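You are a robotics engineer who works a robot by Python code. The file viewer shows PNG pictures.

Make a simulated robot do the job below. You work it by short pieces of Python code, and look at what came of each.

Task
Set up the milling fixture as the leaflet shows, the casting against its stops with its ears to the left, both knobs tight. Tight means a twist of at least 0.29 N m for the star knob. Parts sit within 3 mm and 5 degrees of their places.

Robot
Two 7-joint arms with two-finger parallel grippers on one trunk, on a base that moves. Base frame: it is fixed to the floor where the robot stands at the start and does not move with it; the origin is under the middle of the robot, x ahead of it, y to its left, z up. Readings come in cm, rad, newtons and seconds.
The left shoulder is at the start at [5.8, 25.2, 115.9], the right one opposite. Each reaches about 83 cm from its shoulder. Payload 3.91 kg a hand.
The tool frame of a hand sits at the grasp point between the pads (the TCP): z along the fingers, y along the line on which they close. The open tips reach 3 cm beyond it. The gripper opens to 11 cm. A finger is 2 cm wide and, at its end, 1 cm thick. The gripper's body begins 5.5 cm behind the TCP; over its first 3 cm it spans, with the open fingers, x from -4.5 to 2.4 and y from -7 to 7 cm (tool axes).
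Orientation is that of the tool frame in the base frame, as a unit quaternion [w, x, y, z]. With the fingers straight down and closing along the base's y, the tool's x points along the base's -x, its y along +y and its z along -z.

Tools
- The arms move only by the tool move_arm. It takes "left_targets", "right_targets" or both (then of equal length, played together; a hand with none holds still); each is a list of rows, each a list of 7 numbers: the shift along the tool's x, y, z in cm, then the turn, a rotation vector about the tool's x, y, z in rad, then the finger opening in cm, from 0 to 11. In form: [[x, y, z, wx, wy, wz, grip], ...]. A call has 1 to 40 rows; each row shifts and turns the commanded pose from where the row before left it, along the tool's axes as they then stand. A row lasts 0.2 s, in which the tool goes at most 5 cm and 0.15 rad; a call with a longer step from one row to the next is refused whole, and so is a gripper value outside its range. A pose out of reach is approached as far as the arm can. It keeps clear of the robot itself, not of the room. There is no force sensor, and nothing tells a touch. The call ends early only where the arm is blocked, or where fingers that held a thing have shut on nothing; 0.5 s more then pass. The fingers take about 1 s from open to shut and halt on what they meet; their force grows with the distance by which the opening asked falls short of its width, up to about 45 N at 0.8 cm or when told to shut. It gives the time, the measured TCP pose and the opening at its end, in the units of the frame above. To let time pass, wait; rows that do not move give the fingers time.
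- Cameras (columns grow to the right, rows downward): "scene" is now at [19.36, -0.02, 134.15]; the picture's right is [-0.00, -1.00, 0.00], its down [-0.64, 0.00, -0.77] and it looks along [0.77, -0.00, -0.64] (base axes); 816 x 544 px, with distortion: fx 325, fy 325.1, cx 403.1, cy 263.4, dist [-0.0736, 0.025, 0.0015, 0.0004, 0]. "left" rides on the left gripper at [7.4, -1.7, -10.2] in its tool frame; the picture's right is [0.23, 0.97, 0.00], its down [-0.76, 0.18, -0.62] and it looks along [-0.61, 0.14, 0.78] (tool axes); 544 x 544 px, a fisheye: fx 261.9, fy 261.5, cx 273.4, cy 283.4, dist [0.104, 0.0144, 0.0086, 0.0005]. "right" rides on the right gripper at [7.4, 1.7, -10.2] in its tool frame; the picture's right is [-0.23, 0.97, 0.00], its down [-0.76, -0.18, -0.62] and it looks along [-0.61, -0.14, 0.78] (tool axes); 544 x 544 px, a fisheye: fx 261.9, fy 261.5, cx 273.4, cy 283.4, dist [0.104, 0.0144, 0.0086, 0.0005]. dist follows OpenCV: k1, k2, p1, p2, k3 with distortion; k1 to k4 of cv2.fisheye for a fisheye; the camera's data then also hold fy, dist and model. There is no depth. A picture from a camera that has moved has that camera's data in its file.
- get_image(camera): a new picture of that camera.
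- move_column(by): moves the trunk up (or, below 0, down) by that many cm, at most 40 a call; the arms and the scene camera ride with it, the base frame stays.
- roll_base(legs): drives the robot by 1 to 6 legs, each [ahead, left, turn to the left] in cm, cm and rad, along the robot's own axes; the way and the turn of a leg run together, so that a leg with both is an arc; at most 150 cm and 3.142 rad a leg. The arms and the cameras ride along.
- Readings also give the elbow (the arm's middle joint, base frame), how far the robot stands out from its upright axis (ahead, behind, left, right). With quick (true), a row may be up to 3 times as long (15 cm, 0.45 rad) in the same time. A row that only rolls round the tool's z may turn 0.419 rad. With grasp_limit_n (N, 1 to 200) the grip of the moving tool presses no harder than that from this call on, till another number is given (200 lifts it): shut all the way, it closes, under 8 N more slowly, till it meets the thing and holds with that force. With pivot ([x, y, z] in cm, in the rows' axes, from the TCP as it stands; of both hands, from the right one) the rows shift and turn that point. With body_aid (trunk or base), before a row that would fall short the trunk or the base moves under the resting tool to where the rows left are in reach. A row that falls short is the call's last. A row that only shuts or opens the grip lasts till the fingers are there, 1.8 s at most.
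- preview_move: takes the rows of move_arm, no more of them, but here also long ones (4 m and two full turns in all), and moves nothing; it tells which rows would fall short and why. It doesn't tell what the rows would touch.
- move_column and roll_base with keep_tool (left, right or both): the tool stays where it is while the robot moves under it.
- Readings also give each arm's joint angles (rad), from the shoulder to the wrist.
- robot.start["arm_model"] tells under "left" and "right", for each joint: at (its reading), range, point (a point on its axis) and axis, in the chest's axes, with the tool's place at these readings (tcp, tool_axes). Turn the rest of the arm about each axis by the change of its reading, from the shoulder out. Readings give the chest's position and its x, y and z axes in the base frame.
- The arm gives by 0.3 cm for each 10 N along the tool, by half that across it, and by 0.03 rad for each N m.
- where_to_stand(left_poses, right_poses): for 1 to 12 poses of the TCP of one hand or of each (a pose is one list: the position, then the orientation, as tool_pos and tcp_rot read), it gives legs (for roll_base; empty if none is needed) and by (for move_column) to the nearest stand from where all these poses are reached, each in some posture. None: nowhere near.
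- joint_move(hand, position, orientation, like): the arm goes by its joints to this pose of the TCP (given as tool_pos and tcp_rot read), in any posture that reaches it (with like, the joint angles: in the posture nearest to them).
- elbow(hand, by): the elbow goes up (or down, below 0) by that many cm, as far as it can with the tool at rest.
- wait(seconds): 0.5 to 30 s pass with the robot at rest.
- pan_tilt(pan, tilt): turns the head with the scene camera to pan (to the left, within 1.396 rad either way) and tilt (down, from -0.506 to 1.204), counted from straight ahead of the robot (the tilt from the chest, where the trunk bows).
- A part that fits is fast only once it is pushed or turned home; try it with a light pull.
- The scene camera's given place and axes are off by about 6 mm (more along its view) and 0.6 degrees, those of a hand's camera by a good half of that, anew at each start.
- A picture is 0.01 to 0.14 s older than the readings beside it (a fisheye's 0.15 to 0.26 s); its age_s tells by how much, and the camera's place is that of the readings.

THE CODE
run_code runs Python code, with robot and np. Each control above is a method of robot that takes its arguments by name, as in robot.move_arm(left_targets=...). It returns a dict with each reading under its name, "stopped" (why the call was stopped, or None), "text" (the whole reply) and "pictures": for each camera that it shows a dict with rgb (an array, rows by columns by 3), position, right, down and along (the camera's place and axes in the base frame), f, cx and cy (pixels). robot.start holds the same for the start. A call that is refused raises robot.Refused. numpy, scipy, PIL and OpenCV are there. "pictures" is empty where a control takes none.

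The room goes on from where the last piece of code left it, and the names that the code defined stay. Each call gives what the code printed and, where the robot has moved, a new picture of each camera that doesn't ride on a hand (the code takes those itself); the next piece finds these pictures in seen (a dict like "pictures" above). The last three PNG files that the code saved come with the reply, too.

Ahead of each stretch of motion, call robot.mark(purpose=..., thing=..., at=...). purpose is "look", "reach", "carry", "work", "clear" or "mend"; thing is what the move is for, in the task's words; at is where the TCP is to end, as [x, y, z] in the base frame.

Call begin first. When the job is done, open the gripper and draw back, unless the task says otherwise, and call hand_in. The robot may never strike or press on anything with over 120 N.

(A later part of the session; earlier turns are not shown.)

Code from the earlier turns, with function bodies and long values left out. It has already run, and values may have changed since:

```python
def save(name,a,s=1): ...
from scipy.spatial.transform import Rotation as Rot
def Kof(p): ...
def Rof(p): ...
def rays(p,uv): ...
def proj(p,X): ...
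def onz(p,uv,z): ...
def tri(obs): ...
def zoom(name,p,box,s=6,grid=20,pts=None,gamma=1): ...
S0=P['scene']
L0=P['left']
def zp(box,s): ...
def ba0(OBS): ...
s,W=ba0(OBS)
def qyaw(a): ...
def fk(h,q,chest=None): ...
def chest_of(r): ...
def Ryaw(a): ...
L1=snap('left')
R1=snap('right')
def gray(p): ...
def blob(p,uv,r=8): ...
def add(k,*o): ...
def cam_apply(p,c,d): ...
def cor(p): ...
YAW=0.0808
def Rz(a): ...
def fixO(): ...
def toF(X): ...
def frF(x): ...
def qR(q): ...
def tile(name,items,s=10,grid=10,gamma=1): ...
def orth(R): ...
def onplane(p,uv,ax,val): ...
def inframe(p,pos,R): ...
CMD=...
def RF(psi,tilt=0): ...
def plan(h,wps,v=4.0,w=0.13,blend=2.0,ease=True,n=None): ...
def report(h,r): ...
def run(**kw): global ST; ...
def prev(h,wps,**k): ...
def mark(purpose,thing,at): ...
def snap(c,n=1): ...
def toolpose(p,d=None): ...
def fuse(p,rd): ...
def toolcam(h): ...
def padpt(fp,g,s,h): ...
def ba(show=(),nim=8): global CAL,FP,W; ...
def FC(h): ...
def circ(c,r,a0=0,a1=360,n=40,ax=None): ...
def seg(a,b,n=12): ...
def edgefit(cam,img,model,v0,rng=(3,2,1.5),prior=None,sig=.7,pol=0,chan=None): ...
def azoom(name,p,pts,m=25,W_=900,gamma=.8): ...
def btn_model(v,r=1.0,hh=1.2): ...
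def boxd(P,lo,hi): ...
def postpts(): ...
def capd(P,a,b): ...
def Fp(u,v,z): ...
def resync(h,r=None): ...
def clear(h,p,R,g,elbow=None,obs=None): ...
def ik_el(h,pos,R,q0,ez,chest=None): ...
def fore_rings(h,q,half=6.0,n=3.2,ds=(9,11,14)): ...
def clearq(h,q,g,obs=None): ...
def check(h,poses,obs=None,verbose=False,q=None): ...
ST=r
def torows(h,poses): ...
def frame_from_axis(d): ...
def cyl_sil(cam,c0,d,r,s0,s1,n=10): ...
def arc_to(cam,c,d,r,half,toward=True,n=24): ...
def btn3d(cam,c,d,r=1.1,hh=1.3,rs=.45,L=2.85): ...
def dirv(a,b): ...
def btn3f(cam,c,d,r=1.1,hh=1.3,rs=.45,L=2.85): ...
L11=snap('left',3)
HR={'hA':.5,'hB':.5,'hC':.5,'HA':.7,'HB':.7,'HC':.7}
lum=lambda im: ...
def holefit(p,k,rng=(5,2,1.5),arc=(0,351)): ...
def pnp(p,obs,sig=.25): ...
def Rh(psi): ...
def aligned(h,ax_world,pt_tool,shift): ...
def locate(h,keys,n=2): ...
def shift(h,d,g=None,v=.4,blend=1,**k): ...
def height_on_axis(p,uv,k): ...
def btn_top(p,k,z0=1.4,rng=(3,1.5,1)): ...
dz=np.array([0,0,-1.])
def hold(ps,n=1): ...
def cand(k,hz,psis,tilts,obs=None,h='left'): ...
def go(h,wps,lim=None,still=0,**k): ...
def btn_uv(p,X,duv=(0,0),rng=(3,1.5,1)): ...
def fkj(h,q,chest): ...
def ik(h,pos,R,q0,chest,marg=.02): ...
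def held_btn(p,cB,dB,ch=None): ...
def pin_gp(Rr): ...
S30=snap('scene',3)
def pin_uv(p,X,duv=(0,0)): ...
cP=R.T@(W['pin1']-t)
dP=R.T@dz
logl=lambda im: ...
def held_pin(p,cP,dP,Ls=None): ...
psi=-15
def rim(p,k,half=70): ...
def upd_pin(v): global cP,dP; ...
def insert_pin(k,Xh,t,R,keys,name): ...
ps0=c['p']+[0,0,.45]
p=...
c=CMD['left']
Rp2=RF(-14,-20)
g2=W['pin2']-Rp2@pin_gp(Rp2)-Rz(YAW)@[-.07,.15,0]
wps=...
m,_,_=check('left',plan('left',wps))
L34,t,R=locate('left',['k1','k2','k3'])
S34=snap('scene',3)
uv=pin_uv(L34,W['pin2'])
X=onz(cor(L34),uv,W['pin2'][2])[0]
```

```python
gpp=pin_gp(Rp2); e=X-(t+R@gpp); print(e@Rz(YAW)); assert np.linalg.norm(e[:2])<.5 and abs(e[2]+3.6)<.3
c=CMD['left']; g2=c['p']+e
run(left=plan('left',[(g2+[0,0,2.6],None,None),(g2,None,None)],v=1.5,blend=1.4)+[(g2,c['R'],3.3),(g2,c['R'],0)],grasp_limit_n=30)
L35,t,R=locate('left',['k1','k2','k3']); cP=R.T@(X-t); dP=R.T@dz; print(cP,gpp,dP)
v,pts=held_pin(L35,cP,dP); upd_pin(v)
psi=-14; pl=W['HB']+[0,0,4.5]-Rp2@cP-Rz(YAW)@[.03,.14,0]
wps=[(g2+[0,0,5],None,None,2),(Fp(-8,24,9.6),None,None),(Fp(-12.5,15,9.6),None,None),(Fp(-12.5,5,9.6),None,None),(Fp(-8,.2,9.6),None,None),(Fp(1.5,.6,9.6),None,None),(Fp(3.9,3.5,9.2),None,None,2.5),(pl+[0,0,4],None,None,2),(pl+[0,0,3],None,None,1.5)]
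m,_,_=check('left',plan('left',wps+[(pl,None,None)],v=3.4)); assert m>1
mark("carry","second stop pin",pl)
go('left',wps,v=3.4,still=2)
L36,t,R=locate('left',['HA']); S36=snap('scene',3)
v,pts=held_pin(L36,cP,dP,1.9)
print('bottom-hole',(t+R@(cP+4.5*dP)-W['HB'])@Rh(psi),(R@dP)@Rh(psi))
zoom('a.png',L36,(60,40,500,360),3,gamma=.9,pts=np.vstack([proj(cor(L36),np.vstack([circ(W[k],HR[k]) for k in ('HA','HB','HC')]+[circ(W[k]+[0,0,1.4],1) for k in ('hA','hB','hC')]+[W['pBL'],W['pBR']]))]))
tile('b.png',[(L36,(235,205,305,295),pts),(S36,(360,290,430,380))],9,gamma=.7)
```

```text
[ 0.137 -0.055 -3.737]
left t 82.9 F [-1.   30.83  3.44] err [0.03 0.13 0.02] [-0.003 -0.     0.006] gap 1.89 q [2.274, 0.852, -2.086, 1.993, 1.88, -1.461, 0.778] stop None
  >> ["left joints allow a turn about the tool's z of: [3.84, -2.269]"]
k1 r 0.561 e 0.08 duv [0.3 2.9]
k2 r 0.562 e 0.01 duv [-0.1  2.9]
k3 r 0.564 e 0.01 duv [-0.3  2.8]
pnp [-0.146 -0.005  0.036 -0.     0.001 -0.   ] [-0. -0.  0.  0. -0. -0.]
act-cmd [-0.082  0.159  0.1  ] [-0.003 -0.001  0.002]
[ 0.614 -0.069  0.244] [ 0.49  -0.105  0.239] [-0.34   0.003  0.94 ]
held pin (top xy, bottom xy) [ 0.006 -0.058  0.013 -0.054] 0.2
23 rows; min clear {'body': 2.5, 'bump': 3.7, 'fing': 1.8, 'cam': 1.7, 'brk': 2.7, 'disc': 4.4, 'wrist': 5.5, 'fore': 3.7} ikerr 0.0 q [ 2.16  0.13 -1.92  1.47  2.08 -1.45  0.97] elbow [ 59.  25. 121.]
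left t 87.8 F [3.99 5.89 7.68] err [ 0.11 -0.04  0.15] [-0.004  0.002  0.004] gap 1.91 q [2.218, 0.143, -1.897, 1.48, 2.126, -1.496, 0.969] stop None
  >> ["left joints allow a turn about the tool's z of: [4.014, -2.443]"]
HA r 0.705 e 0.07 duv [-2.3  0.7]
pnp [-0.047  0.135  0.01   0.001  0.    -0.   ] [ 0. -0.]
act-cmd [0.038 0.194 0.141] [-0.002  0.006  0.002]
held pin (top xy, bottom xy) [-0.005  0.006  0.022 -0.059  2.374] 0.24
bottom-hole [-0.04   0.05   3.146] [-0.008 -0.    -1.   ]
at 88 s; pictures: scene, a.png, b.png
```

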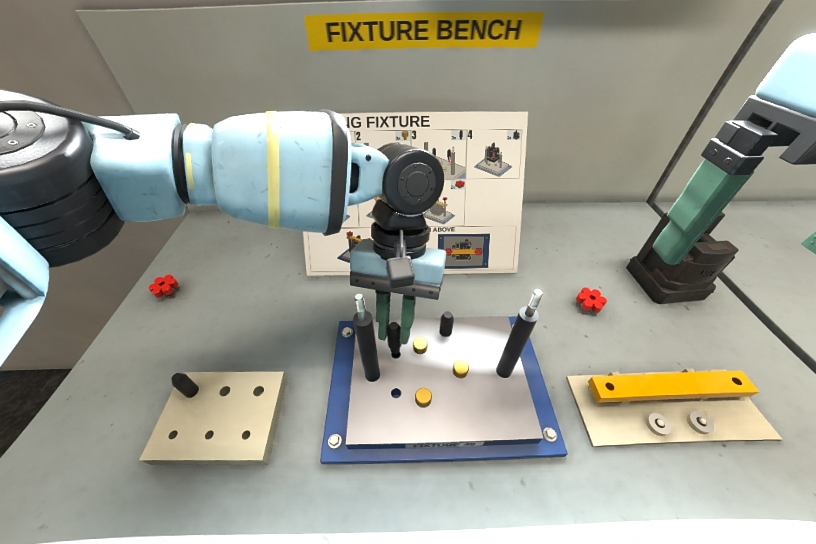

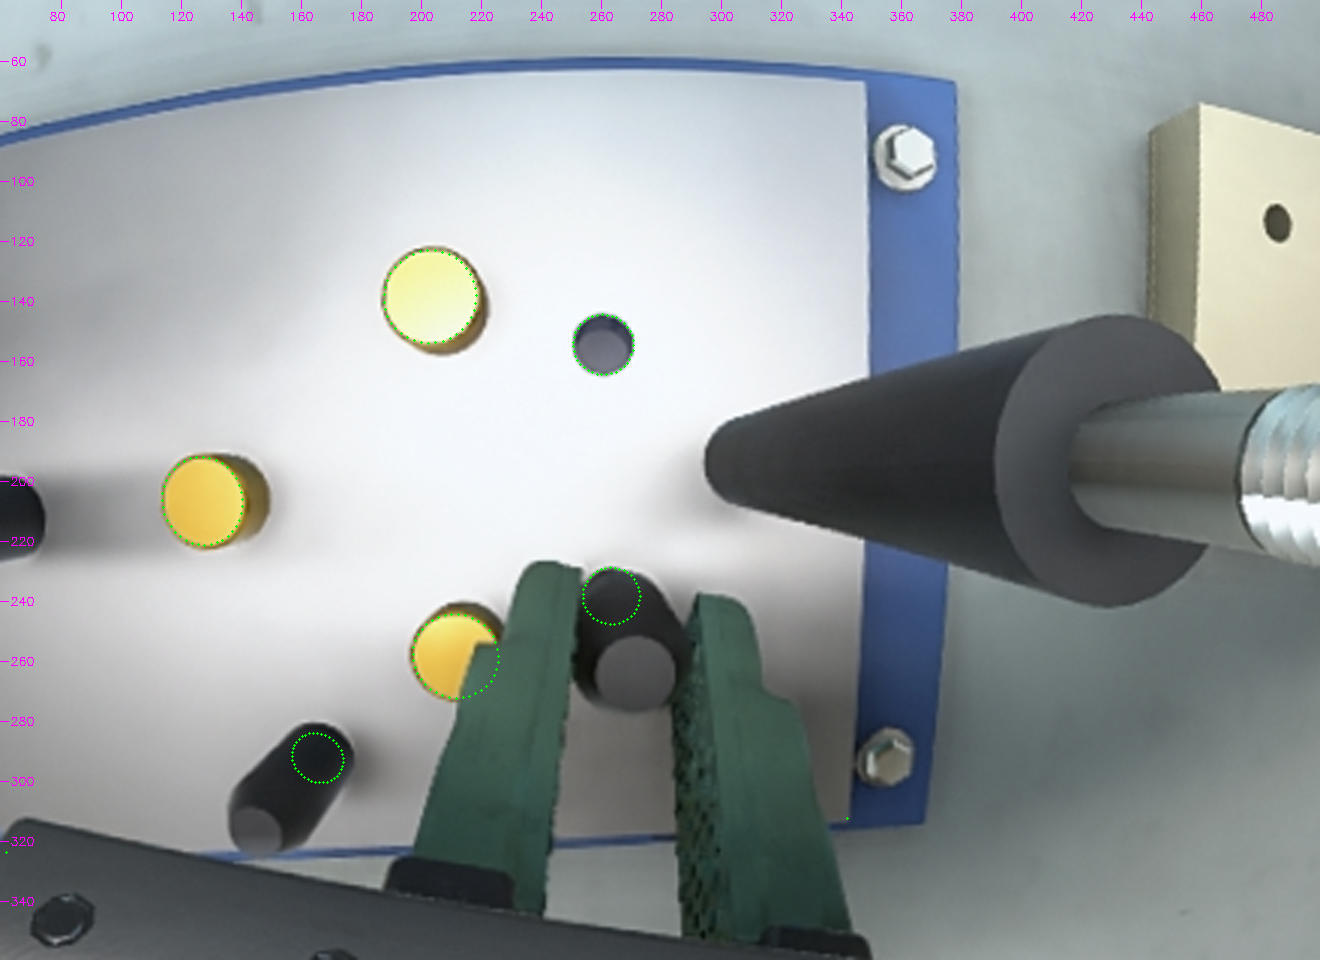

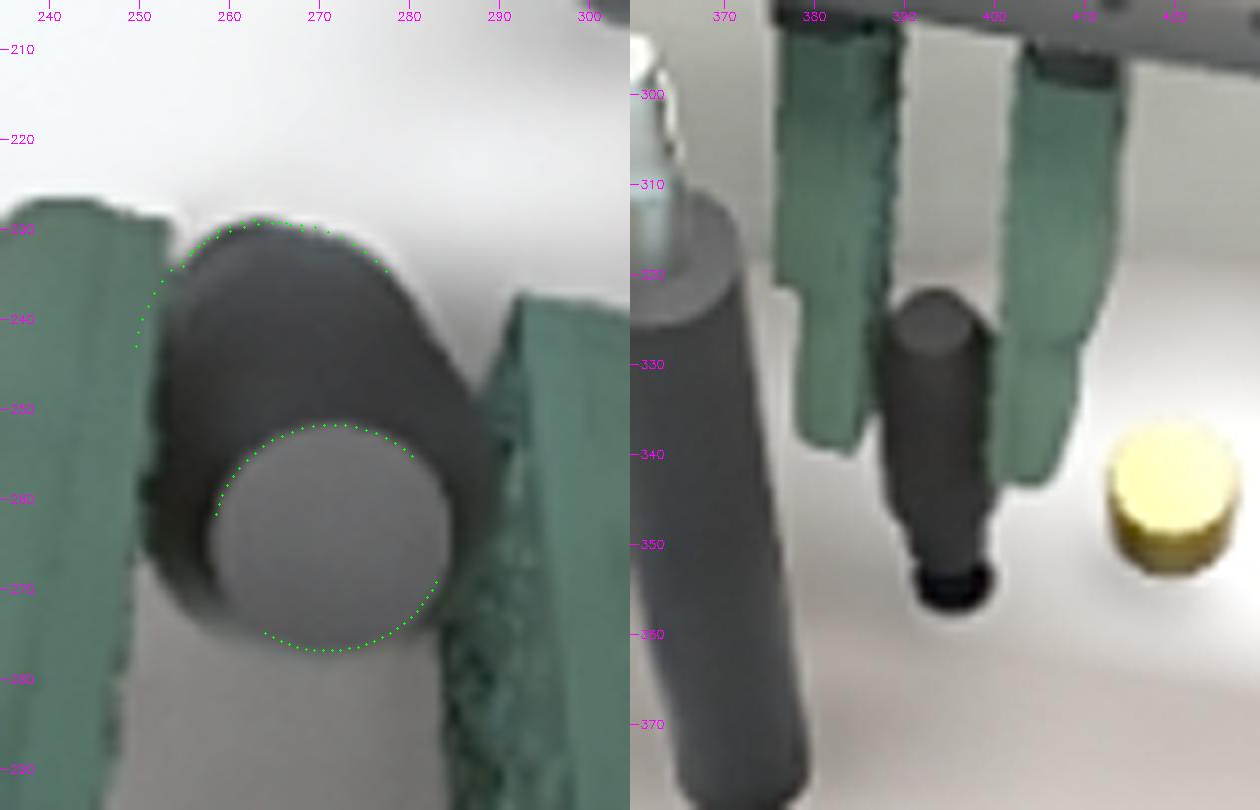

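```python
TOP={'tA':('hA',1.4,1.0),'tB':('hB',1.4,1.0),'tC':('hC',1.4,1.0),'tHA':('HA',4.5,.6),'tHB':('HB',4.5,.6),'tHC':('HC',4.5,.6)}
def topfit(p,k):
    b,z,r=TOP[k]; X=W[b]+[0,0,z]; cc=cor(p)
    v,e,pts=edgefit(cc,p['rgb'],lambda v:[circ(np.r_[v[:2],X[2]],v[2],0,351)],np.r_[X[:2],r],rng=(1.2,1,.8),chan=logl); uv=proj(cc,np.r_[v[:2],X[2]])[0]; print(k,'r',round(v[2],3),round(e,2),np.round(uv-proj(cc,X)[0],1)); return X,uv
def locate(h,keys,n=2):
    p=snap(h,n); fuse(p,ST); o=[(k,holefit(p,k)[0]) for k in keys if k not in TOP]; pnp(p,o,.15)
    if any(k in TOP for k in keys): o+=[topfit(p,k) for k in keys if k in TOP]; pnp(p,o,.2)
    p['o']=o; t,R=toolpose(p); print('act-cmd',(t-CMD[h]['p'])@Rz(YAW),Rot.from_matrix(R@CMD[h]['R'].T).as_rotvec()); return p,t,R
a=zp((60,40),3)
pnp(L36,L36['o']+[topfit(L36,k) for k in ('tA','tC','tHC')]+[('pFL',a(865,82)),('pBL',a(849,818))],.2); t,R=toolpose(L36)
L37=insert_pin('HB',W['HB'],t,R,['HA','tA','tC'],"second stop pin")
```

```text
tA r 0.996 0.11 [0.7 0.1]
tC r 1.049 0.12 [-0.4  0.1]
tHC r 0.594 0.09 [ 0.3 -0. ]
pnp [-0.031  0.111 -0.001  0.001  0.001 -0.001] [ 0.2 -0.1 -0.5 -0.2  0.5 -0.  -0.   0.2  0.1  0.1 -0.2  0.1]
tip-hole [-0.043  0.033  1.134]
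left t 89.3 F [4.15 5.93 5.95] err [0.23 0.05 0.11] [-0.004  0.002  0.004] gap 1.91 q [2.189, 0.138, -1.909, 1.475, 2.1, -1.475, 0.967] stop None
  >> ["left joints allow a turn about the tool's z of: [4.014, -2.443]"]
HA r 0.708 e 0.08 duv [-2.6  2.2]
pnp [-0.129  0.141  0.026  0.001  0.001 -0.   ] [ 0. -0.]
tA r 0.994 0.08 [0.9 0.1]
tC r 1.046 0.14 [-0.1  0.2]
pnp [-0.131  0.107  0.013  0.002  0.001  0.   ] [ 0.4  0.1 -0.5 -0.1  0.2 -0.1]
act-cmd [0.02  0.17  0.108] [-0.002  0.005  0.003]
held pin (top xy, bottom xy) [ 0.005  0.016 -0.007  0.012] 0.12
tip-hole [-0.014 -0.01  -0.573]
left t 90.4 F [4.11 5.91 4.39] err [0.19 0.02 0.45] [-0.004  0.002  0.004] gap 1.91 q [2.159, 0.131, -1.918, 1.464, 2.077, -1.461, 0.963] stop None
  >> ["left joints allow a turn about the tool's z of: [4.014, -2.443]"]
HA r 0.708 e 0.02 duv [-1.5  2. ]
pnp [-0.104  0.072  0.022  0.     0.001 -0.   ] [ 0. -0.]
tA r 1.037 0.21 [0.1 0.1]
tC r 1.036 0.14 [0.7 0.1]
pnp [-0.101  0.071  0.067  0.     0.    -0.001] [ 0.  -0.   0.1  0.1 -0.2 -0.1]
act-cmd [0.016 0.168 0.511] [-0.002  0.004  0.002]
held pin (top xy, bottom xy) [ 0.005  0.006 -0.015  0.013] 0.14
bottom [-0.   -0.01 -0.07] 3.7
at 90 s; pictures: scene
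```

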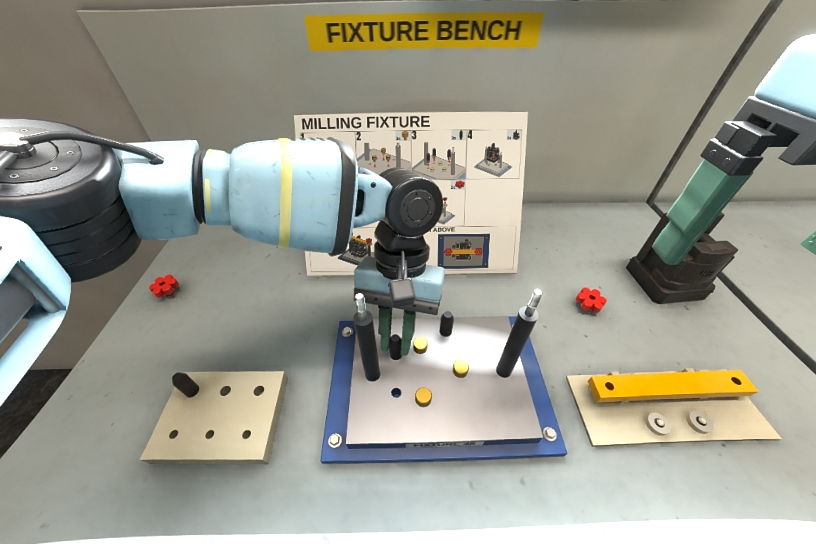

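```python
c=CMD['left']; Rp3=RF(-55,-20); ps0=c['p']+[0,0,.35]
mark("clear","second stop pin",ps0+[0,0,4])
run(left=[(ps0,c['R'],2.9)])
g3=W['pin3']-Rp3@pin_gp(Rp3)-Rz(YAW)@[-.1,.15,0]
wps=[(ps0+[0,0,4.2],None,None,2),(Fp(3.9,3.2,9),None,None,3),(Fp(1.5,.6,9),None,None),(Fp(-8,.2,9),None,3.3),(Fp(-12.5,5,9),None,None),(Fp(-12.5,16,9),RF(-25,-20),None),(Fp(-7,30,9),RF(-48,-20),None),(g3+[0,0,4.6],Rp3,None),(g3+[0,0,3.6],Rp3,None,2)]
m,_,_=check('left',plan('left',wps)); assert m>1
mark("reach","third stop pin",g3)
go('left',wps,still=1)
L38=snap('left',2);fuse(L38,ST); S38=snap('scene',3)
zoom('a.png',L38,(130,80,430,330),4,gamma=.8,pts=proj(cor(L38),np.vstack([circ(W['pin3'],.6),W['k3'],W['k2'],W['kFL'],W['kBL']])))
```

```text
left t 91.2 F [4.07 6.   4.32] err [0.15 0.11 0.03] [-0.001  0.006  0.003] gap 2.91 q [2.159, 0.133, -1.918, 1.466, 2.077, -1.461, 0.965] stop None
  >> ["left joints allow a turn about the tool's z of: [4.014, -2.443]"]
19 rows; min clear {'body': 2.4, 'bump': 3.7, 'fing': 1.6, 'cam': 1.8, 'brk': 2.8, 'disc': 4.6, 'wrist': 5.2, 'fore': 3.9} ikerr 0.0 q [ 2.36  0.94 -2.06  2.12  1.71 -1.65  0.15] elbow [ 45.  48. 122.]
left t 95.6 F [-1.26 35.43  7.23] err [0.02 0.01 0.08] [0.    0.008 0.003] gap 3.2 q [2.363, 0.935, -2.065, 2.108, 1.716, -1.646, 0.14] stop None
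  >> ["left joints allow a turn about the tool's z of: [3.142, -2.967]"]
at 96 s; pictures: scene, a.png
```

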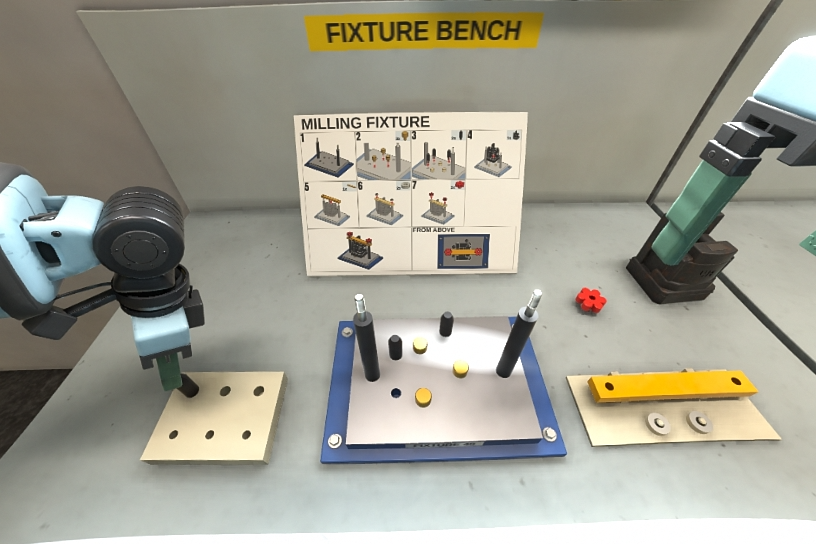

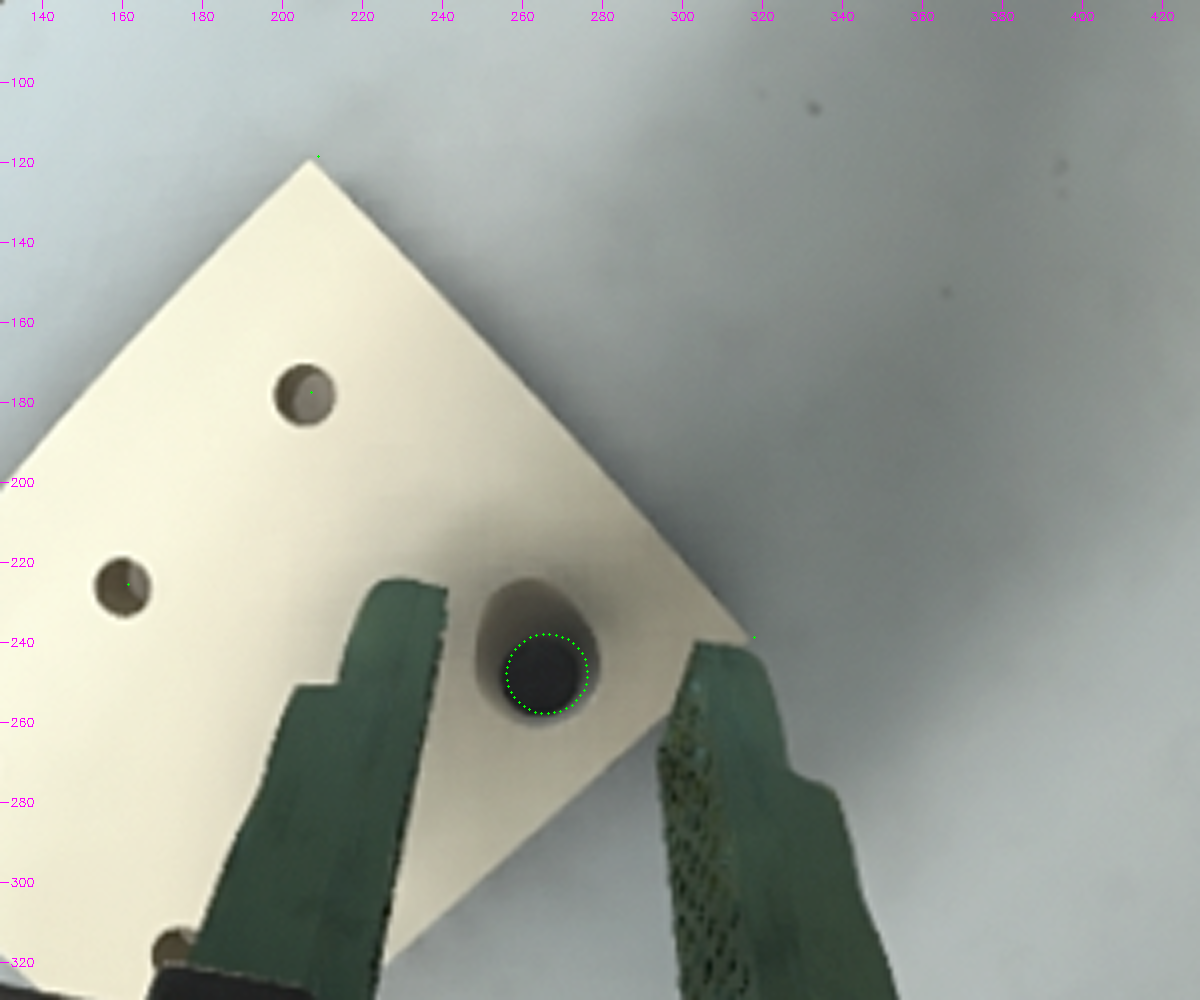

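```python
L38,t,R=locate('left',['k1','k2','k3']); uv=pin_uv(L38,W['pin3']); X=onz(cor(L38),uv,W['pin3'][2])[0]
gpp=pin_gp(Rp3); e=X-(t+R@gpp); print(e@Rz(YAW)); assert np.linalg.norm(e[:2])<.5 and abs(e[2]+3.6)<.3
c=CMD['left']; g3=c['p']+e
run(left=plan('left',[(g3+[0,0,2.6],None,None),(g3,None,None)],v=1.5,blend=1.4)+[(g3,c['R'],3.3),(g3,c['R'],0)],grasp_limit_n=30)
L39,t,R=locate('left',['k1','k2','k3']); cP=R.T@(X-t); dP=R.T@dz; print(cP,gpp,dP)
v,pts=held_pin(L39,cP,dP); upd_pin(v)
psi=-98; Rr=RF(psi,-20); pl=W['HA']+[0,0,4.5]-Rr@cP-Rz(YAW)@[.15,.14,0]
wps=[(g3+[0,0,5],None,None,2),(Fp(-8,26,9),RF(-65,-20),None),(Fp(-11,17,9),RF(-80,-20),None),(Fp(-10.5,8,9),RF(-92,-20),None),(Fp(-7.5,5.3,9),Rr,None),(pl+[0,0,4],None,None,2.2),(pl+[0,0,3],None,None,1.5)]
m,_,_=check('left',plan('left',wps+[(pl,None,None)],v=3.4)); assert m>1
mark("carry","third stop pin",pl)
go('left',wps,v=3.4,still=2)
L40=snap('left',2);fuse(L40,ST); t,R=toolpose(L40); S40=snap('scene',3)
v,pts=held_pin(L40,cP,dP)
print('bottom-hole',(t+R@(cP+4.5*dP)-W['HA'])@Rh(psi),(R@dP)@Rh(psi))
zoom('a.png',L40,(60,40,500,360),3,gamma=.9,pts=np.vstack([proj(cor(L40),np.vstack([circ(W[k],HR[k]) for k in ('HA',)]+[circ(W[b]+[0,0,z],r) for b,z,r in TOP.values() if b!='HA']+[W['pFL'],W['bFL']]))]))
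```

```text
k1 r 0.553 e 0.09 duv [-1.2  0.7]
k2 r 0.558 e 0.08 duv [-1.4  0.8]
k3 r 0.561 e 0.01 duv [-1.7  0.8]
pnp [ 0.031  0.113  0.005  0.001 -0.    -0.   ] [-0.  0.  0. -0.  0.  0.]
act-cmd [0.082 0.186 0.097] [0.    0.008 0.004]
pin top r 0.593 0.09
[-0.176 -0.024 -3.7  ]
left t 97.4 F [-1.42 35.45  3.44] err [ 0.04  0.06 -0.01] [0.    0.008 0.003] gap 1.91 q [2.283, 0.927, -2.089, 2.103, 1.637, -1.587, 0.161] stop None
  >> ["left joints allow a turn about the tool's z of: [3.142, -2.793]"]
k1 r 0.553 e 0.02 duv [0.8 0.5]
k2 r 0.557 e 0.02 duv [0.5 0.9]
k3 r 0.564 e 0.09 duv [0.4 1.1]
pnp [-0.046  0.04   0.065 -0.     0.    -0.   ] [-0.1  0.1  0.1 -0.1 -0.  -0. ]
act-cmd [0.033 0.236 0.094] [0.003 0.006 0.004]
[ 0.426 -0.094  0.213] [ 0.49  -0.105  0.239] [-0.348  0.003  0.938]
held pin (top xy, bottom xy) [-0.014 -0.015 -0.005 -0.05 ] 0.1
19 rows; min clear {'body': 2.9, 'bump': 5.8, 'fing': 1.4, 'cam': 1.5, 'brk': 2.3, 'disc': 4.1, 'wrist': 4.4, 'fore': 1.9} ikerr 0.0 q [ 2.2   0.03 -1.88  1.84  1.71 -1.57  0.04] elbow [ 59.  22. 122.]
left t 101.5 F [-2.71  5.73  7.72] err [0.13 0.23 0.16] [0.002 0.006 0.002] gap 1.91 q [2.262, 0.042, -1.838, 1.845, 1.778, -1.609, 0.021] stop None
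  >> ["left joints allow a turn about the tool's z of: [2.967, -3.142]"]
held pin (top xy, bottom xy) [ 0.002  0.012 -0.082 -0.101] 0.21
bottom-hole [0.015 0.021 3.17 ] [ 0.008 -0.002 -1.   ]
at 102 s; pictures: scene, a.png
```

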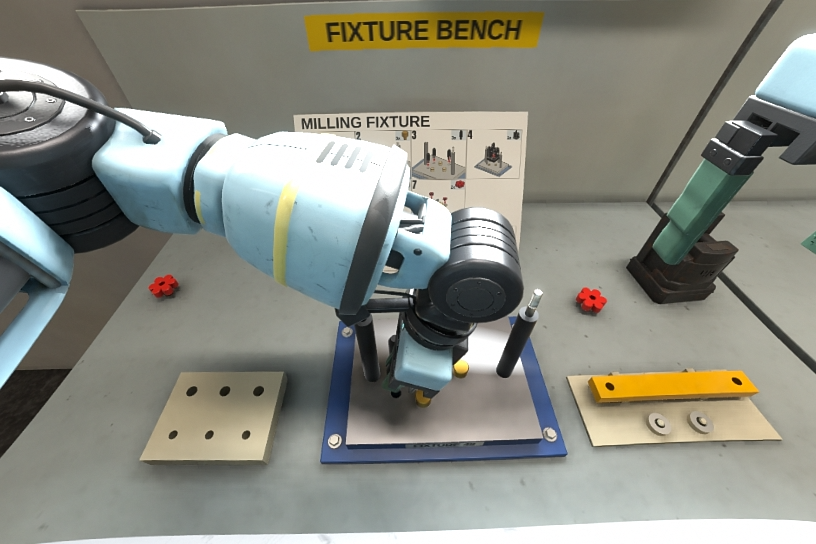

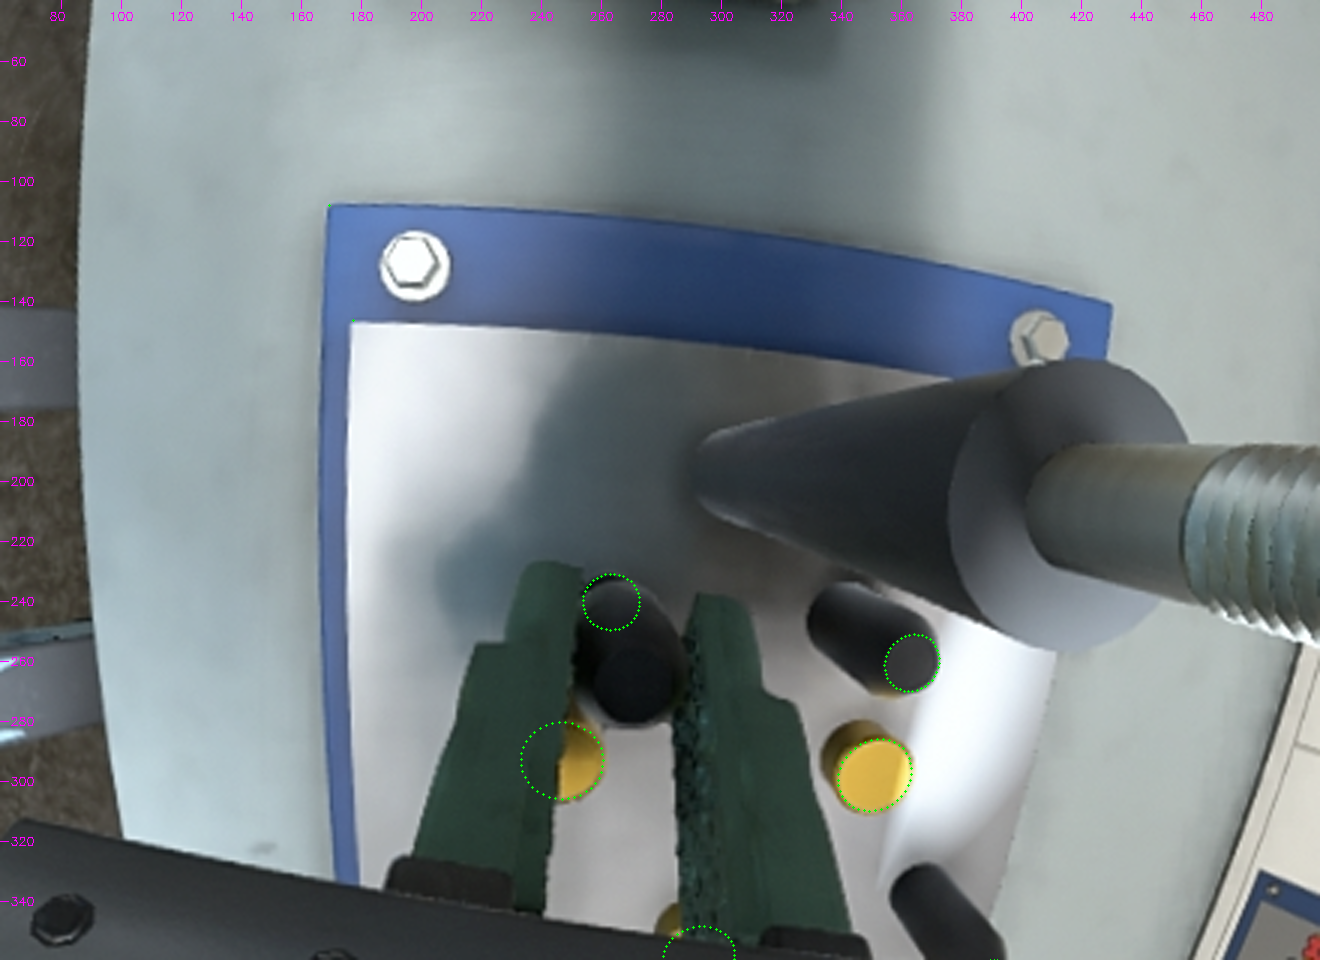

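```python
a=zp((60,40),3)
pnp(L40,[topfit(L40,k) for k in ('tB','tHB')]+[('pFL',a(351,322)),('bFL',a(329,205)),('bBL',a(1113,304))],.25); t,R=toolpose(L40)
Xh=rim(L40,'HA',35)
cP[1]+=.012
_pnp=pnp
def pnp(p,obs,sig=.25):
    if len(obs): _pnp(p,obs,sig)
L41=insert_pin('HA',W['HA'],t,R,['tB','tHB'],"third stop pin")
```

```text
tB r 0.973 0.08 [-0.5 -0. ]
tHB r 0.596 0.07 [-0.2  0.4]
pnp [ 0.05   0.038 -0.047 -0.001  0.001  0.   ] [ 0.3  0.4 -0.   0.   0.4 -0.4 -0.2  0.1 -0.6 -0.1]
rim [-0.002 -0.022  0.   ] 0.06
tip-hole [0.016 0.053 1.126]
left t 103.0 F [-2.7   5.51  5.9 ] err [ 0.19 -0.01  0.01] [0.002 0.005 0.005] gap 1.91 q [2.232, 0.035, -1.862, 1.843, 1.747, -1.588, 0.031] stop None
  >> ["left joints allow a turn about the tool's z of: [2.967, -3.142]"]
tB r 1.034 0.07 [-1.3  0.8]
tHB r 0.599 0.18 [-0.8  0.4]
pnp [ 0.08   0.01  -0.074  0.001 -0.001  0.001] [ 0.3 -0.2 -0.2  0.1]
act-cmd [ 0.269 -0.045 -0.061] [-0.002  0.005  0.004]
held pin (top xy, bottom xy) [0.001 0.008 0.056 0.007] 0.15
tip-hole [ 0.207  0.085 -0.737]
left t 104.1 F [-2.75  5.64  4.58] err [0.14 0.12 0.59] [0.004 0.004 0.005] gap 1.91 q [2.203, 0.024, -1.885, 1.834, 1.717, -1.576, 0.038] stop None
  >> ["left joints allow a turn about the tool's z of: [2.967, -2.967]"]
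tB r 0.996 0.09 [-0.  -0.2]
tHB r 0.607 0.09 [0.2 0.4]
pnp [-0.034  0.023  0.024 -0.001 -0.     0.   ] [ 0.1  0.2 -0.1 -0.1]
act-cmd [0.135 0.157 0.595] [0.004 0.003 0.003]
held pin (top xy, bottom xy) [-0.002  0.005  0.055  0.014] 0.11
bottom [-0.019 -0.062  0.022] 1.8
at 104 s; pictures: scene
```

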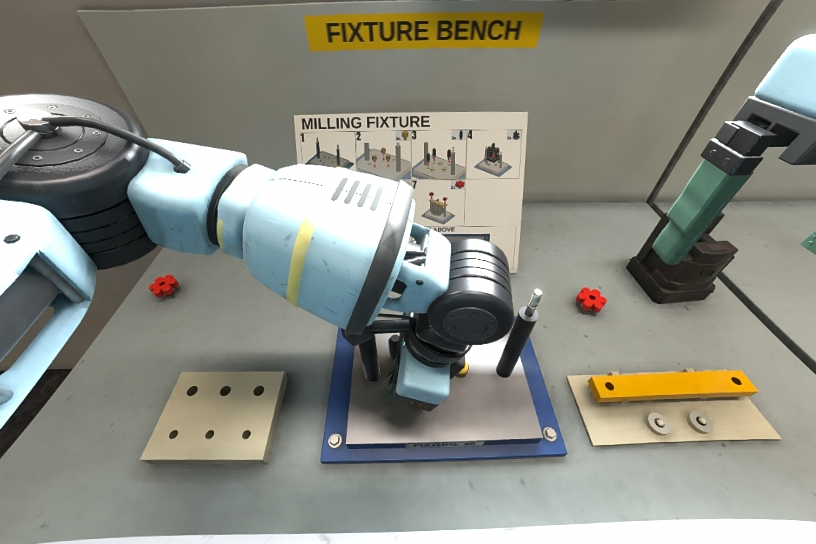

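```python
tile('a.png',[(S0,(570,170,655,255)),(S30,(620,200,750,310))],7,gamma=.5)
tile('b.png',[(L0,(0,265,75,340)),(L1,(0,175,50,255)),(R1,(150,260,220,350))],7,gamma=.5)
tile('c.png',[(L11,(380,315,460,380)),(L11,(235,315,300,360))],9,gamma=.6)
```

```text
at 104 s; pictures: a.png, b.png, c.png
```

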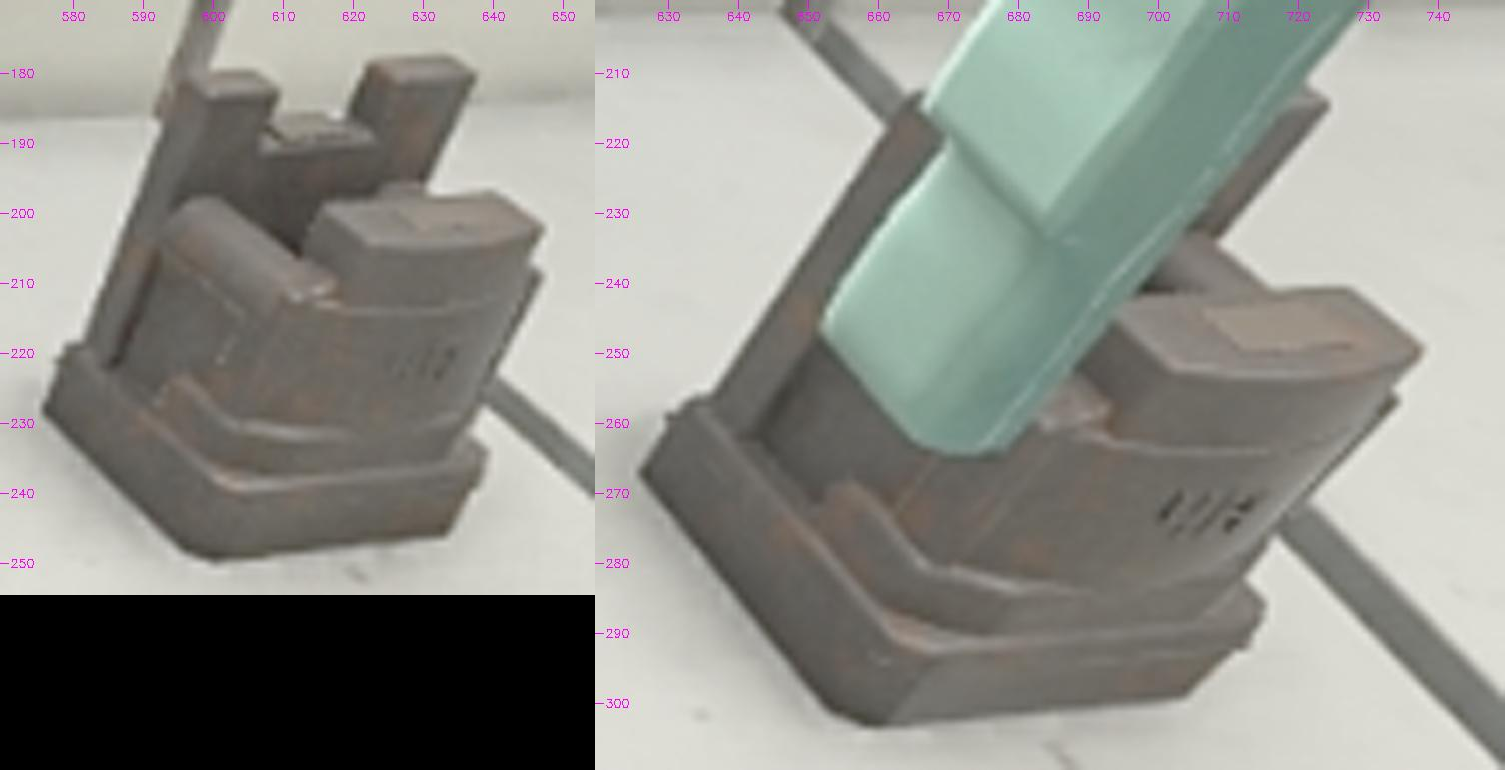

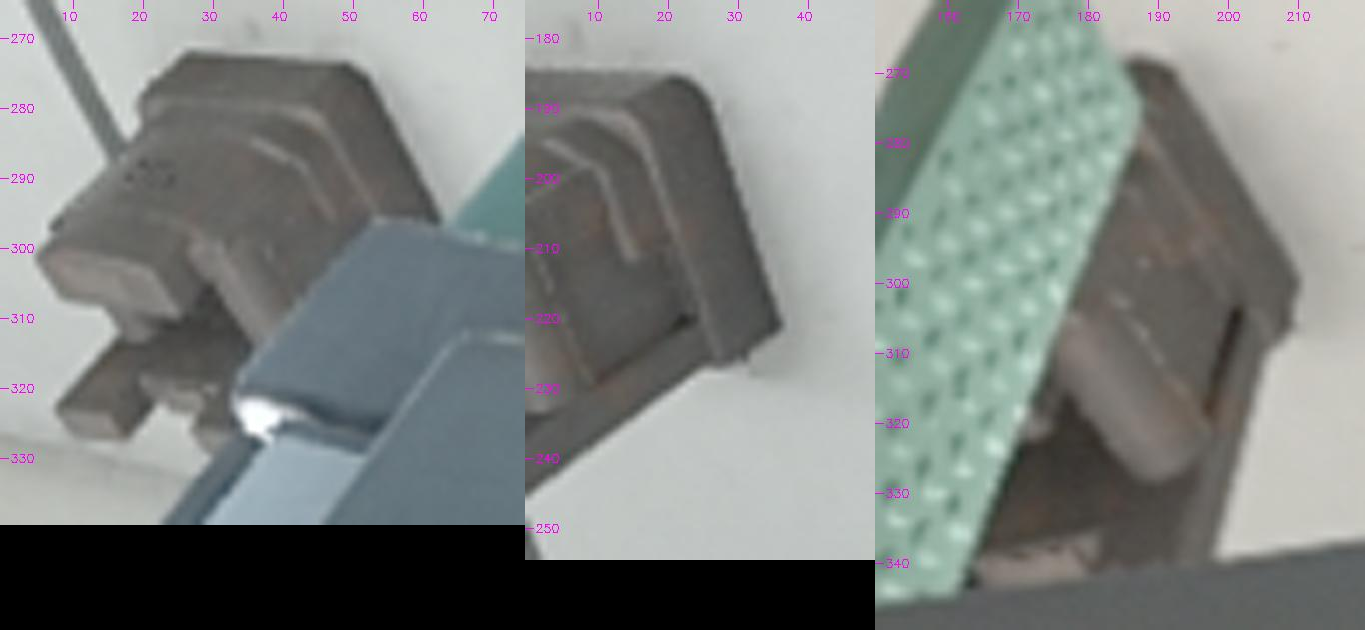

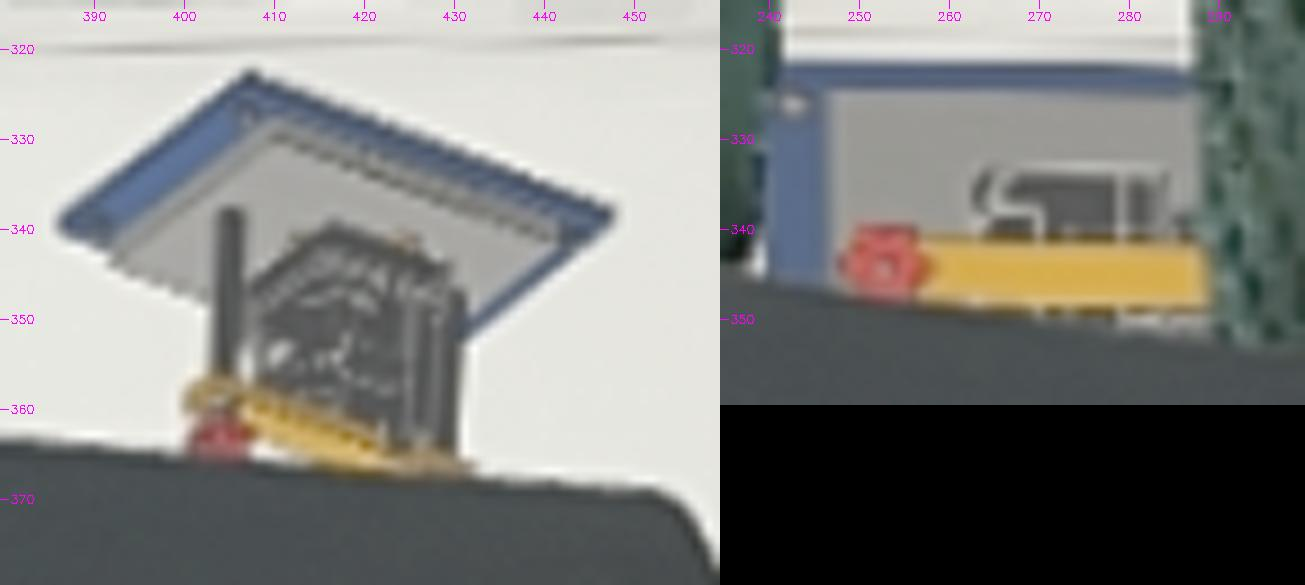

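```python
def tp(box,s,off=0): return lambda X,Y: np.array([box[0]+(X-off)/s-.5,box[1]+Y/s-.5])
a=tp((570,170),7); b=tp((620,200),7,595); c_=tp((0,265),7); d=tp((0,175),7,525); e_=tp((150,260),7,875)
pnp(S30,[(k,blob(S30,proj(cor(S30),W[k])[0],8)[0]) for k in ('HA','HB','HC','barL','barR')],.2)
A,B,C,D,E=map(cor,(S0,S30,L0,L1,R1))
for k,o in {
'bossFR':[(A,a(545,228)),(B,b(1424,350)),(C,c_(37,257))],
'bossBR':[(A,a(497,192)),(B,b(1348,287)),(C,c_(59,297))],
'bossFL':[(A,a(372,244)),(B,b(1175,372)),(C,c_(148,267))],
'earR_FR':[(A,a(477,76)),(B,b(1330,103)),(C,c_(54,410))],
'earR_FL':[(A,a(388,80)),(C,c_(112,414))],
'earR_BL':[(A,a(367,61)),(C,c_(125,440))],
'baseBLb':[(A,a(42,410)),(B,b(639,470)),(D,d(783,326)),(E,e_(1299,281))],
'baseFLb':[(A,a(212,563)),(B,b(876,728)),(C,c_(349,63)),(D,d(682,75))],
'baseFRb':[(A,a(446,535)),(B,b(1184,698)),(C,c_(188,51))],
'wallFR':[(A,a(543,274)),(B,b(1399,401)),(C,c_(49,222))],
'beadLF':[(A,a(303,290)),(B,b(1075,412)),(C,c_(205,245)),(E,e_(1070,318))],
'beadLB':[(A,a(200,200)),(E,e_(1165,472))],
}.items():
    X,res=tri(o); print(k,toF(X),res)
```

```text
pnp [ 0.023 -0.007 -0.04   0.     0.     0.   ] [-0.  -0.1 -0.   0.   0.1  0.2  0.  -0.1 -0.   0. ]
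bossFR [ 15.496 -51.278   8.583] [array([-0.3,  0.3]), array([-0.5,  0.1]), array([-0.5,  0.2])]
bossBR [ 17.329 -50.694   8.943] [array([-0.2,  0.3]), array([0.4, 0.3]), array([-0. ,  0.4])]
bossFL [ 14.565 -44.363   8.852] [array([-0.1,  0.2]), array([0.4, 0.3]), array([0. , 0.4])]
earR_FR [ 22.464 -52.779  10.672] [array([-0.,  0.]), array([-0.3,  0.2]), array([-0.2,  0.1])]
earR_FL [ 20.722 -47.81   11.476] [array([-0.3,  0.3]), array([-0.2,  0.1])]
earR_BL [ 22.564 -48.341  11.301] [array([-0.2,  0.2]), array([-0.2,  0.1])]
baseBLb [ 23.29  -41.584  -3.212] [array([-0. ,  0.2]), array([0.2, 0.2]), array([-0.4,  0.5]), array([ 0.3, -0.2])]
baseFLb [ 13.622 -43.043  -3.203] [array([ 0.3, -0. ]), array([-0.8,  0.1]), array([-0.3,  0.1]), array([ 0.2, -0.1])]
baseFRb [ 14.396 -52.52   -3.324] [array([-0.2,  0.3]), array([-0.3,  0.1]), array([-0.4,  0.2])]
wallFR [ 15.537 -52.171   6.753] [array([-0.2,  0.4]), array([0.2, 0.4]), array([-0.2,  0.5])]
beadLF [ 14.702 -42.791   7.271] [array([ 0.3, -0.3]), array([-0.7,  1.1]), array([0.1, 0.7]), array([-0.5, -0.3])]
beadLB [ 21.082 -42.935   6.994] [array([0.1, 0. ]), array([0.1, 0. ])]
at 104 s; pictures: none, as the robot has not moved
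```

```python
qr=np.array(ST['right_joint angles']); ch=chest_of(ST)
qa=np.array([2.2,.75,qr[2]-np.pi+.6,1.2,-1.2,1.4,-1.4]); 
Rc0=RF(-90); ptop=Fp(18.5,-47.6,19.5)
for ez in (122,126,130):
    q,e,el=ik_el('right',ptop,Rc0,qa,ez); print(ez,np.round(q,2),round(e,2),el)
qt,e,el=ik_el('right',ptop,Rc0,qa,127)
for s in np.linspace(0,1,9):
    p,Rt,pts=fk('right',qr+(qt-qr)*s,ch); print(round(s,2),np.round(p),np.round(Rt[:,2],2),np.round(pts[3]))
sv=dict(CMD['right']); CMD['right']=dict(p=ptop,R=Rc0,g=11)
seq=[(Fp(18.5,-47.6,8.7),None,None),(Fp(18,-47,17),None,9),(Fp(-2,-30,20),RF(-50),None),(Fp(-9,-15,20),RF(-10),None),(Fp(-9,0,20),RF(0),None),(Fp(0,0,15),None,None),(Fp(0,0,13.4),None,None),(Fp(0,0,24),None,None),
(Fp(-3,-33.5,15),RF(-90),6),(Fp(-3,-33.5,2),None,None),(Fp(-3,-30,24),None,None),(Fp(0,0,24),None,None),(Fp(0,0,17),None,None),(Fp(0,0,24),None,None),(Fp(-7.5,-30,15),RF(-90),4),(Fp(-7.5,-30,1),None,None),(Fp(-7.5,-25,24),None,None),(Fp(0,9.5,24),None,None),(Fp(0,9.5,19),None,None),(Fp(0,9.5,24),None,None),(Fp(13.8,-29,15),None,None),(Fp(13.8,-29,1),None,None)]
q=qt
for wp in seq:
    for p,R,g in plan('right',[wp]): q,e=ik('right',p,R,q,ch)
    CMD['right']=dict(p=p,R=R,g=g); print(np.round(toF(p)),np.round(q,2),round(e,2),np.round(fk('right',q,ch)[2][3]))
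CMD['right']=sv
```

```text
122 [ 2.27  0.89 -1.68  0.89 -1.5   1.76 -1.58] 0.0 [ 55.179 -51.246 122.   ]
126 [ 2.5   0.84 -2.2   0.89 -1.17  1.6  -1.62] 0.0 [ 54.691 -50.308 125.998]
130 [ 2.61  0.76 -2.54  0.89 -0.92  1.49 -1.68] 0.0 [ 54.751 -48.773 128.631]
0.0 [ 60. -27. 120.] [ 0.  0. -1.] [ 39. -50. 141.]
0.12 [ 63. -38. 123.] [ 0.13  0.2  -0.97] [ 33. -56. 136.]
0.25 [ 64. -48. 120.] [ 0.22  0.37 -0.9 ] [ 31. -60. 129.]
0.38 [ 66. -53. 114.] [ 0.24  0.52 -0.82] [ 32. -62. 122.]
0.5 [ 70. -54. 107.] [ 0.19  0.62 -0.76] [ 36. -62. 117.]
0.62 [ 74. -51. 101.] [ 0.08  0.64 -0.76] [ 42. -61. 114.]
0.75 [ 78. -48.  99.] [-0.02  0.55 -0.84] [ 48. -58. 116.]
0.88 [ 82. -48. 101.] [-0.06  0.33 -0.94] [ 53. -54. 120.]
1.0 [ 85. -52. 109.] [ 0. -0. -1.] [ 55. -50. 127.]
[ 18. -48.   9.] [ 2.39  0.86 -2.34  0.99 -1.09  1.34 -1.6 ] 0.0 [ 55. -51. 123.]
[ 18. -47.  17.] [ 2.54  0.85 -2.34  0.99 -1.09  1.5  -1.59] 0.0 [ 54. -51. 126.]
[ -2. -30.  20.] [ 2.95  1.23 -2.24  2.15 -1.2   1.62 -1.43] 0.0 [ 43. -59. 126.]
[ -9. -15.  20.] [ 2.87  0.88 -2.02  2.41 -1.02  1.37 -1.61] 0.0 [ 49. -52. 133.]
[-9. -0. 20.] [ 2.77  0.36 -1.86  2.19 -0.95  1.21 -1.53] 0.0 [ 55. -36. 138.]
[ 0.  0. 15.] [ 2.61  0.33 -1.99  1.97 -1.09  1.2  -1.71] 0.0 [ 59. -35. 133.]
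[ 0.  0. 13.] [ 2.58  0.32 -2.02  1.98 -1.12  1.16 -1.7 ] 0.0 [ 59. -35. 133.]
[ 0.  0. 24.] [ 2.72  0.35 -1.88  1.86 -0.93  1.38 -1.8 ] 0.0 [ 56. -36. 137.]
[ -3. -34.  15.] [ 2.95  1.37 -2.35  2.2  -1.35  1.61 -0.81] 0.0 [ 40. -61. 122.]
[ -3. -34.   2.] [ 2.68  1.35 -2.52  2.21 -1.62  1.27 -0.77] 0.0 [ 42. -60. 120.]
[ -3. -30.  24.] [ 2.95  1.23 -2.1   2.12 -1.13  1.74 -0.72] 0.0 [ 43. -59. 126.]
[ 0.  0. 24.] [ 2.75  0.34 -1.92  1.86 -0.9   1.35 -0.25] 0.0 [ 56. -36. 137.]
[ 0.  0. 17.] [ 2.67  0.32 -2.01  1.95 -1.02  1.2  -0.18] 0.0 [ 58. -35. 135.]
[ 0.  0. 24.] [ 2.75  0.34 -1.92  1.86 -0.9   1.35 -0.25] 0.0 [ 56. -36. 137.]
[ -8. -30.  15.] [ 2.92  1.42 -2.26  2.39 -1.32  1.64 -0.63] 0.0 [ 40. -61. 121.]
[ -8. -30.   1.] [ 2.61  1.39 -2.48  2.4  -1.73  1.29 -0.59] 0.0 [ 41. -61. 119.]
[ -8. -25.  24.] [ 2.95  1.2  -2.02  2.3  -1.03  1.69 -0.5 ] 0.0 [ 43. -58. 127.]
[ 0.  9. 24.] [ 2.7   0.08 -1.85  1.63 -0.87  1.37 -0.19] 0.0 [ 57. -27. 137.]
[ 0.  9. 19.] [ 2.64  0.06 -1.91  1.7  -0.94  1.26 -0.15] 0.0 [ 58. -26. 135.]
[ 0.  9. 24.] [ 2.7   0.08 -1.85  1.63 -0.87  1.37 -0.19] 0.0 [ 57. -27. 137.]
[ 14. -29.  15.] [ 2.56  0.86 -2.17  1.59 -1.21  1.42 -0.97] 0.0 [ 54. -51. 127.]
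[ 14. -29.   1.] [ 2.32  0.84 -2.25  1.59 -1.35  1.14 -0.93] 0.0 [ 56. -50. 122.]
at 104 s; pictures: none, as the robot has not moved
```

```python
c=CMD['left']; ps0=c['p']+[0,0,.4]; park=Fp(-3,28,24); Rpark=RF(-82,26)
mark("clear","third stop pin",park)
run(left=[(ps0,c['R'],2.9)])
wps=[(ps0+[0,0,4.2],None,None,2),(Fp(-7.5,5.6,11),None,None),(Fp(-10.5,9,15),RF(-95,-14),None),(Fp(-9,18,21),RF(-90,3),7),(park,Rpark,11)]
m,_,_=check('left',plan('left',wps)); assert m>1
go('left',wps)
def Rq_(R): x,y,z,w=Rot.from_matrix(R).as_quat(); return [float(w),float(x),float(y),float(z)]
pj=Fp(14,-47,26); qt,e,el=ik_el('right',pj,Rc0,qa,128); print(np.round(qt,2),e,el)
mark("reach","casting",Fp(18.5,-47.6,8.7))
ST=robot.joint_move(hand='right',position=[float(x) for x in pj],orientation=Rq_(Rc0),like=[float(x) for x in qt]); print(ST['text'])
CMD['right']=dict(p=pj,R=Rc0,g=11); report('right',ST)
R42=snap('right',3);L42=snap('left',3);S42=snap('scene',3); fuse(R42,ST); fuse(L42,ST)
zoom('a.png',R42,(0,0,544,420),2,grid=50,gamma=.7);zoom('b.png',L42,(0,0,544,420),2,grid=50,gamma=.8)
```

```text
left t 104.8 F [-2.75  5.67  4.59] err [0.13 0.15 0.2 ] [-0.003  0.003  0.002] gap 2.89 q [2.204, 0.031, -1.881, 1.841, 1.714, -1.571, 0.042] stop None
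  >> ["left joints allow a turn about the tool's z of: [2.967, -2.967]"]
13 rows; min clear {'body': 2.9, 'bump': 5.8, 'fing': 1.3, 'cam': 1.5, 'brk': 2.4, 'disc': 4.2, 'wrist': 4.6, 'fore': 2.2} ikerr 0.0 q [ 2.28  1.21 -1.38  2.21  2.1  -1.44 -0.36] elbow [ 38.  52. 121.]
left t 107.9 F [-2.99 28.08 24.23] err [0.01 0.08 0.23] [-0.002  0.003  0.001] gap 11.0 q [2.306, 1.22, -1.401, 2.211, 2.107, -1.442, -0.361] stop None
  >> ["left joints allow a turn about the tool's z of: [2.618, -3.491]"]
[ 2.67  0.96 -2.13  1.09 -1.25  1.75 -1.51] 1.2099770509599243e-06 [ 50.779 -53.289 127.999]
time_s: 113.8
left_tool_pos: [57.92, 21.69, 113.72]
left_tcp_rot: [0.175, 0.608, 0.762, -0.141]
left_finger_gap: 11.0
left_joint angles: [2.307, 1.218, -1.408, 2.213, 2.105, -1.44, -0.361]
left_elbow: [37.27, 52.24, 121.02]
right_tool_pos: [80.93, -51.87, 115.55]
right_tcp_rot: [0.001, 0.678, 0.735, 0.001]
right_finger_gap: 10.98
right_joint angles: [2.655, 0.963, -2.1, 1.096, -1.265, 1.758, -1.501]
right_elbow: [50.72, -53.36, 127.67]
trunk travel left (down, up): [-42.2, 9.2]
robot x, y, heading: [23.39, -4.45, 0.083]
stands out: [60.6, 28.1, 62.3, 59.1]
chest position: [27.04, -4.16, 116.94]
chest axes: [[0.9074, 0.0783, -0.4129], [-0.086, 0.9963, 0.0001], [0.4114, 0.0354, 0.9108]]
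head pan, tilt: [-0.019, 0.777]
right t 113.8 F [ 14.01 -47.11  26.04] err [ 0.01 -0.11  0.04] [ 0.    -0.003 -0.   ] gap 10.98 q [2.655, 0.963, -2.1, 1.096, -1.265, 1.758, -1.501] stop None
at 114 s; pictures: scene, a.png, b.png
```

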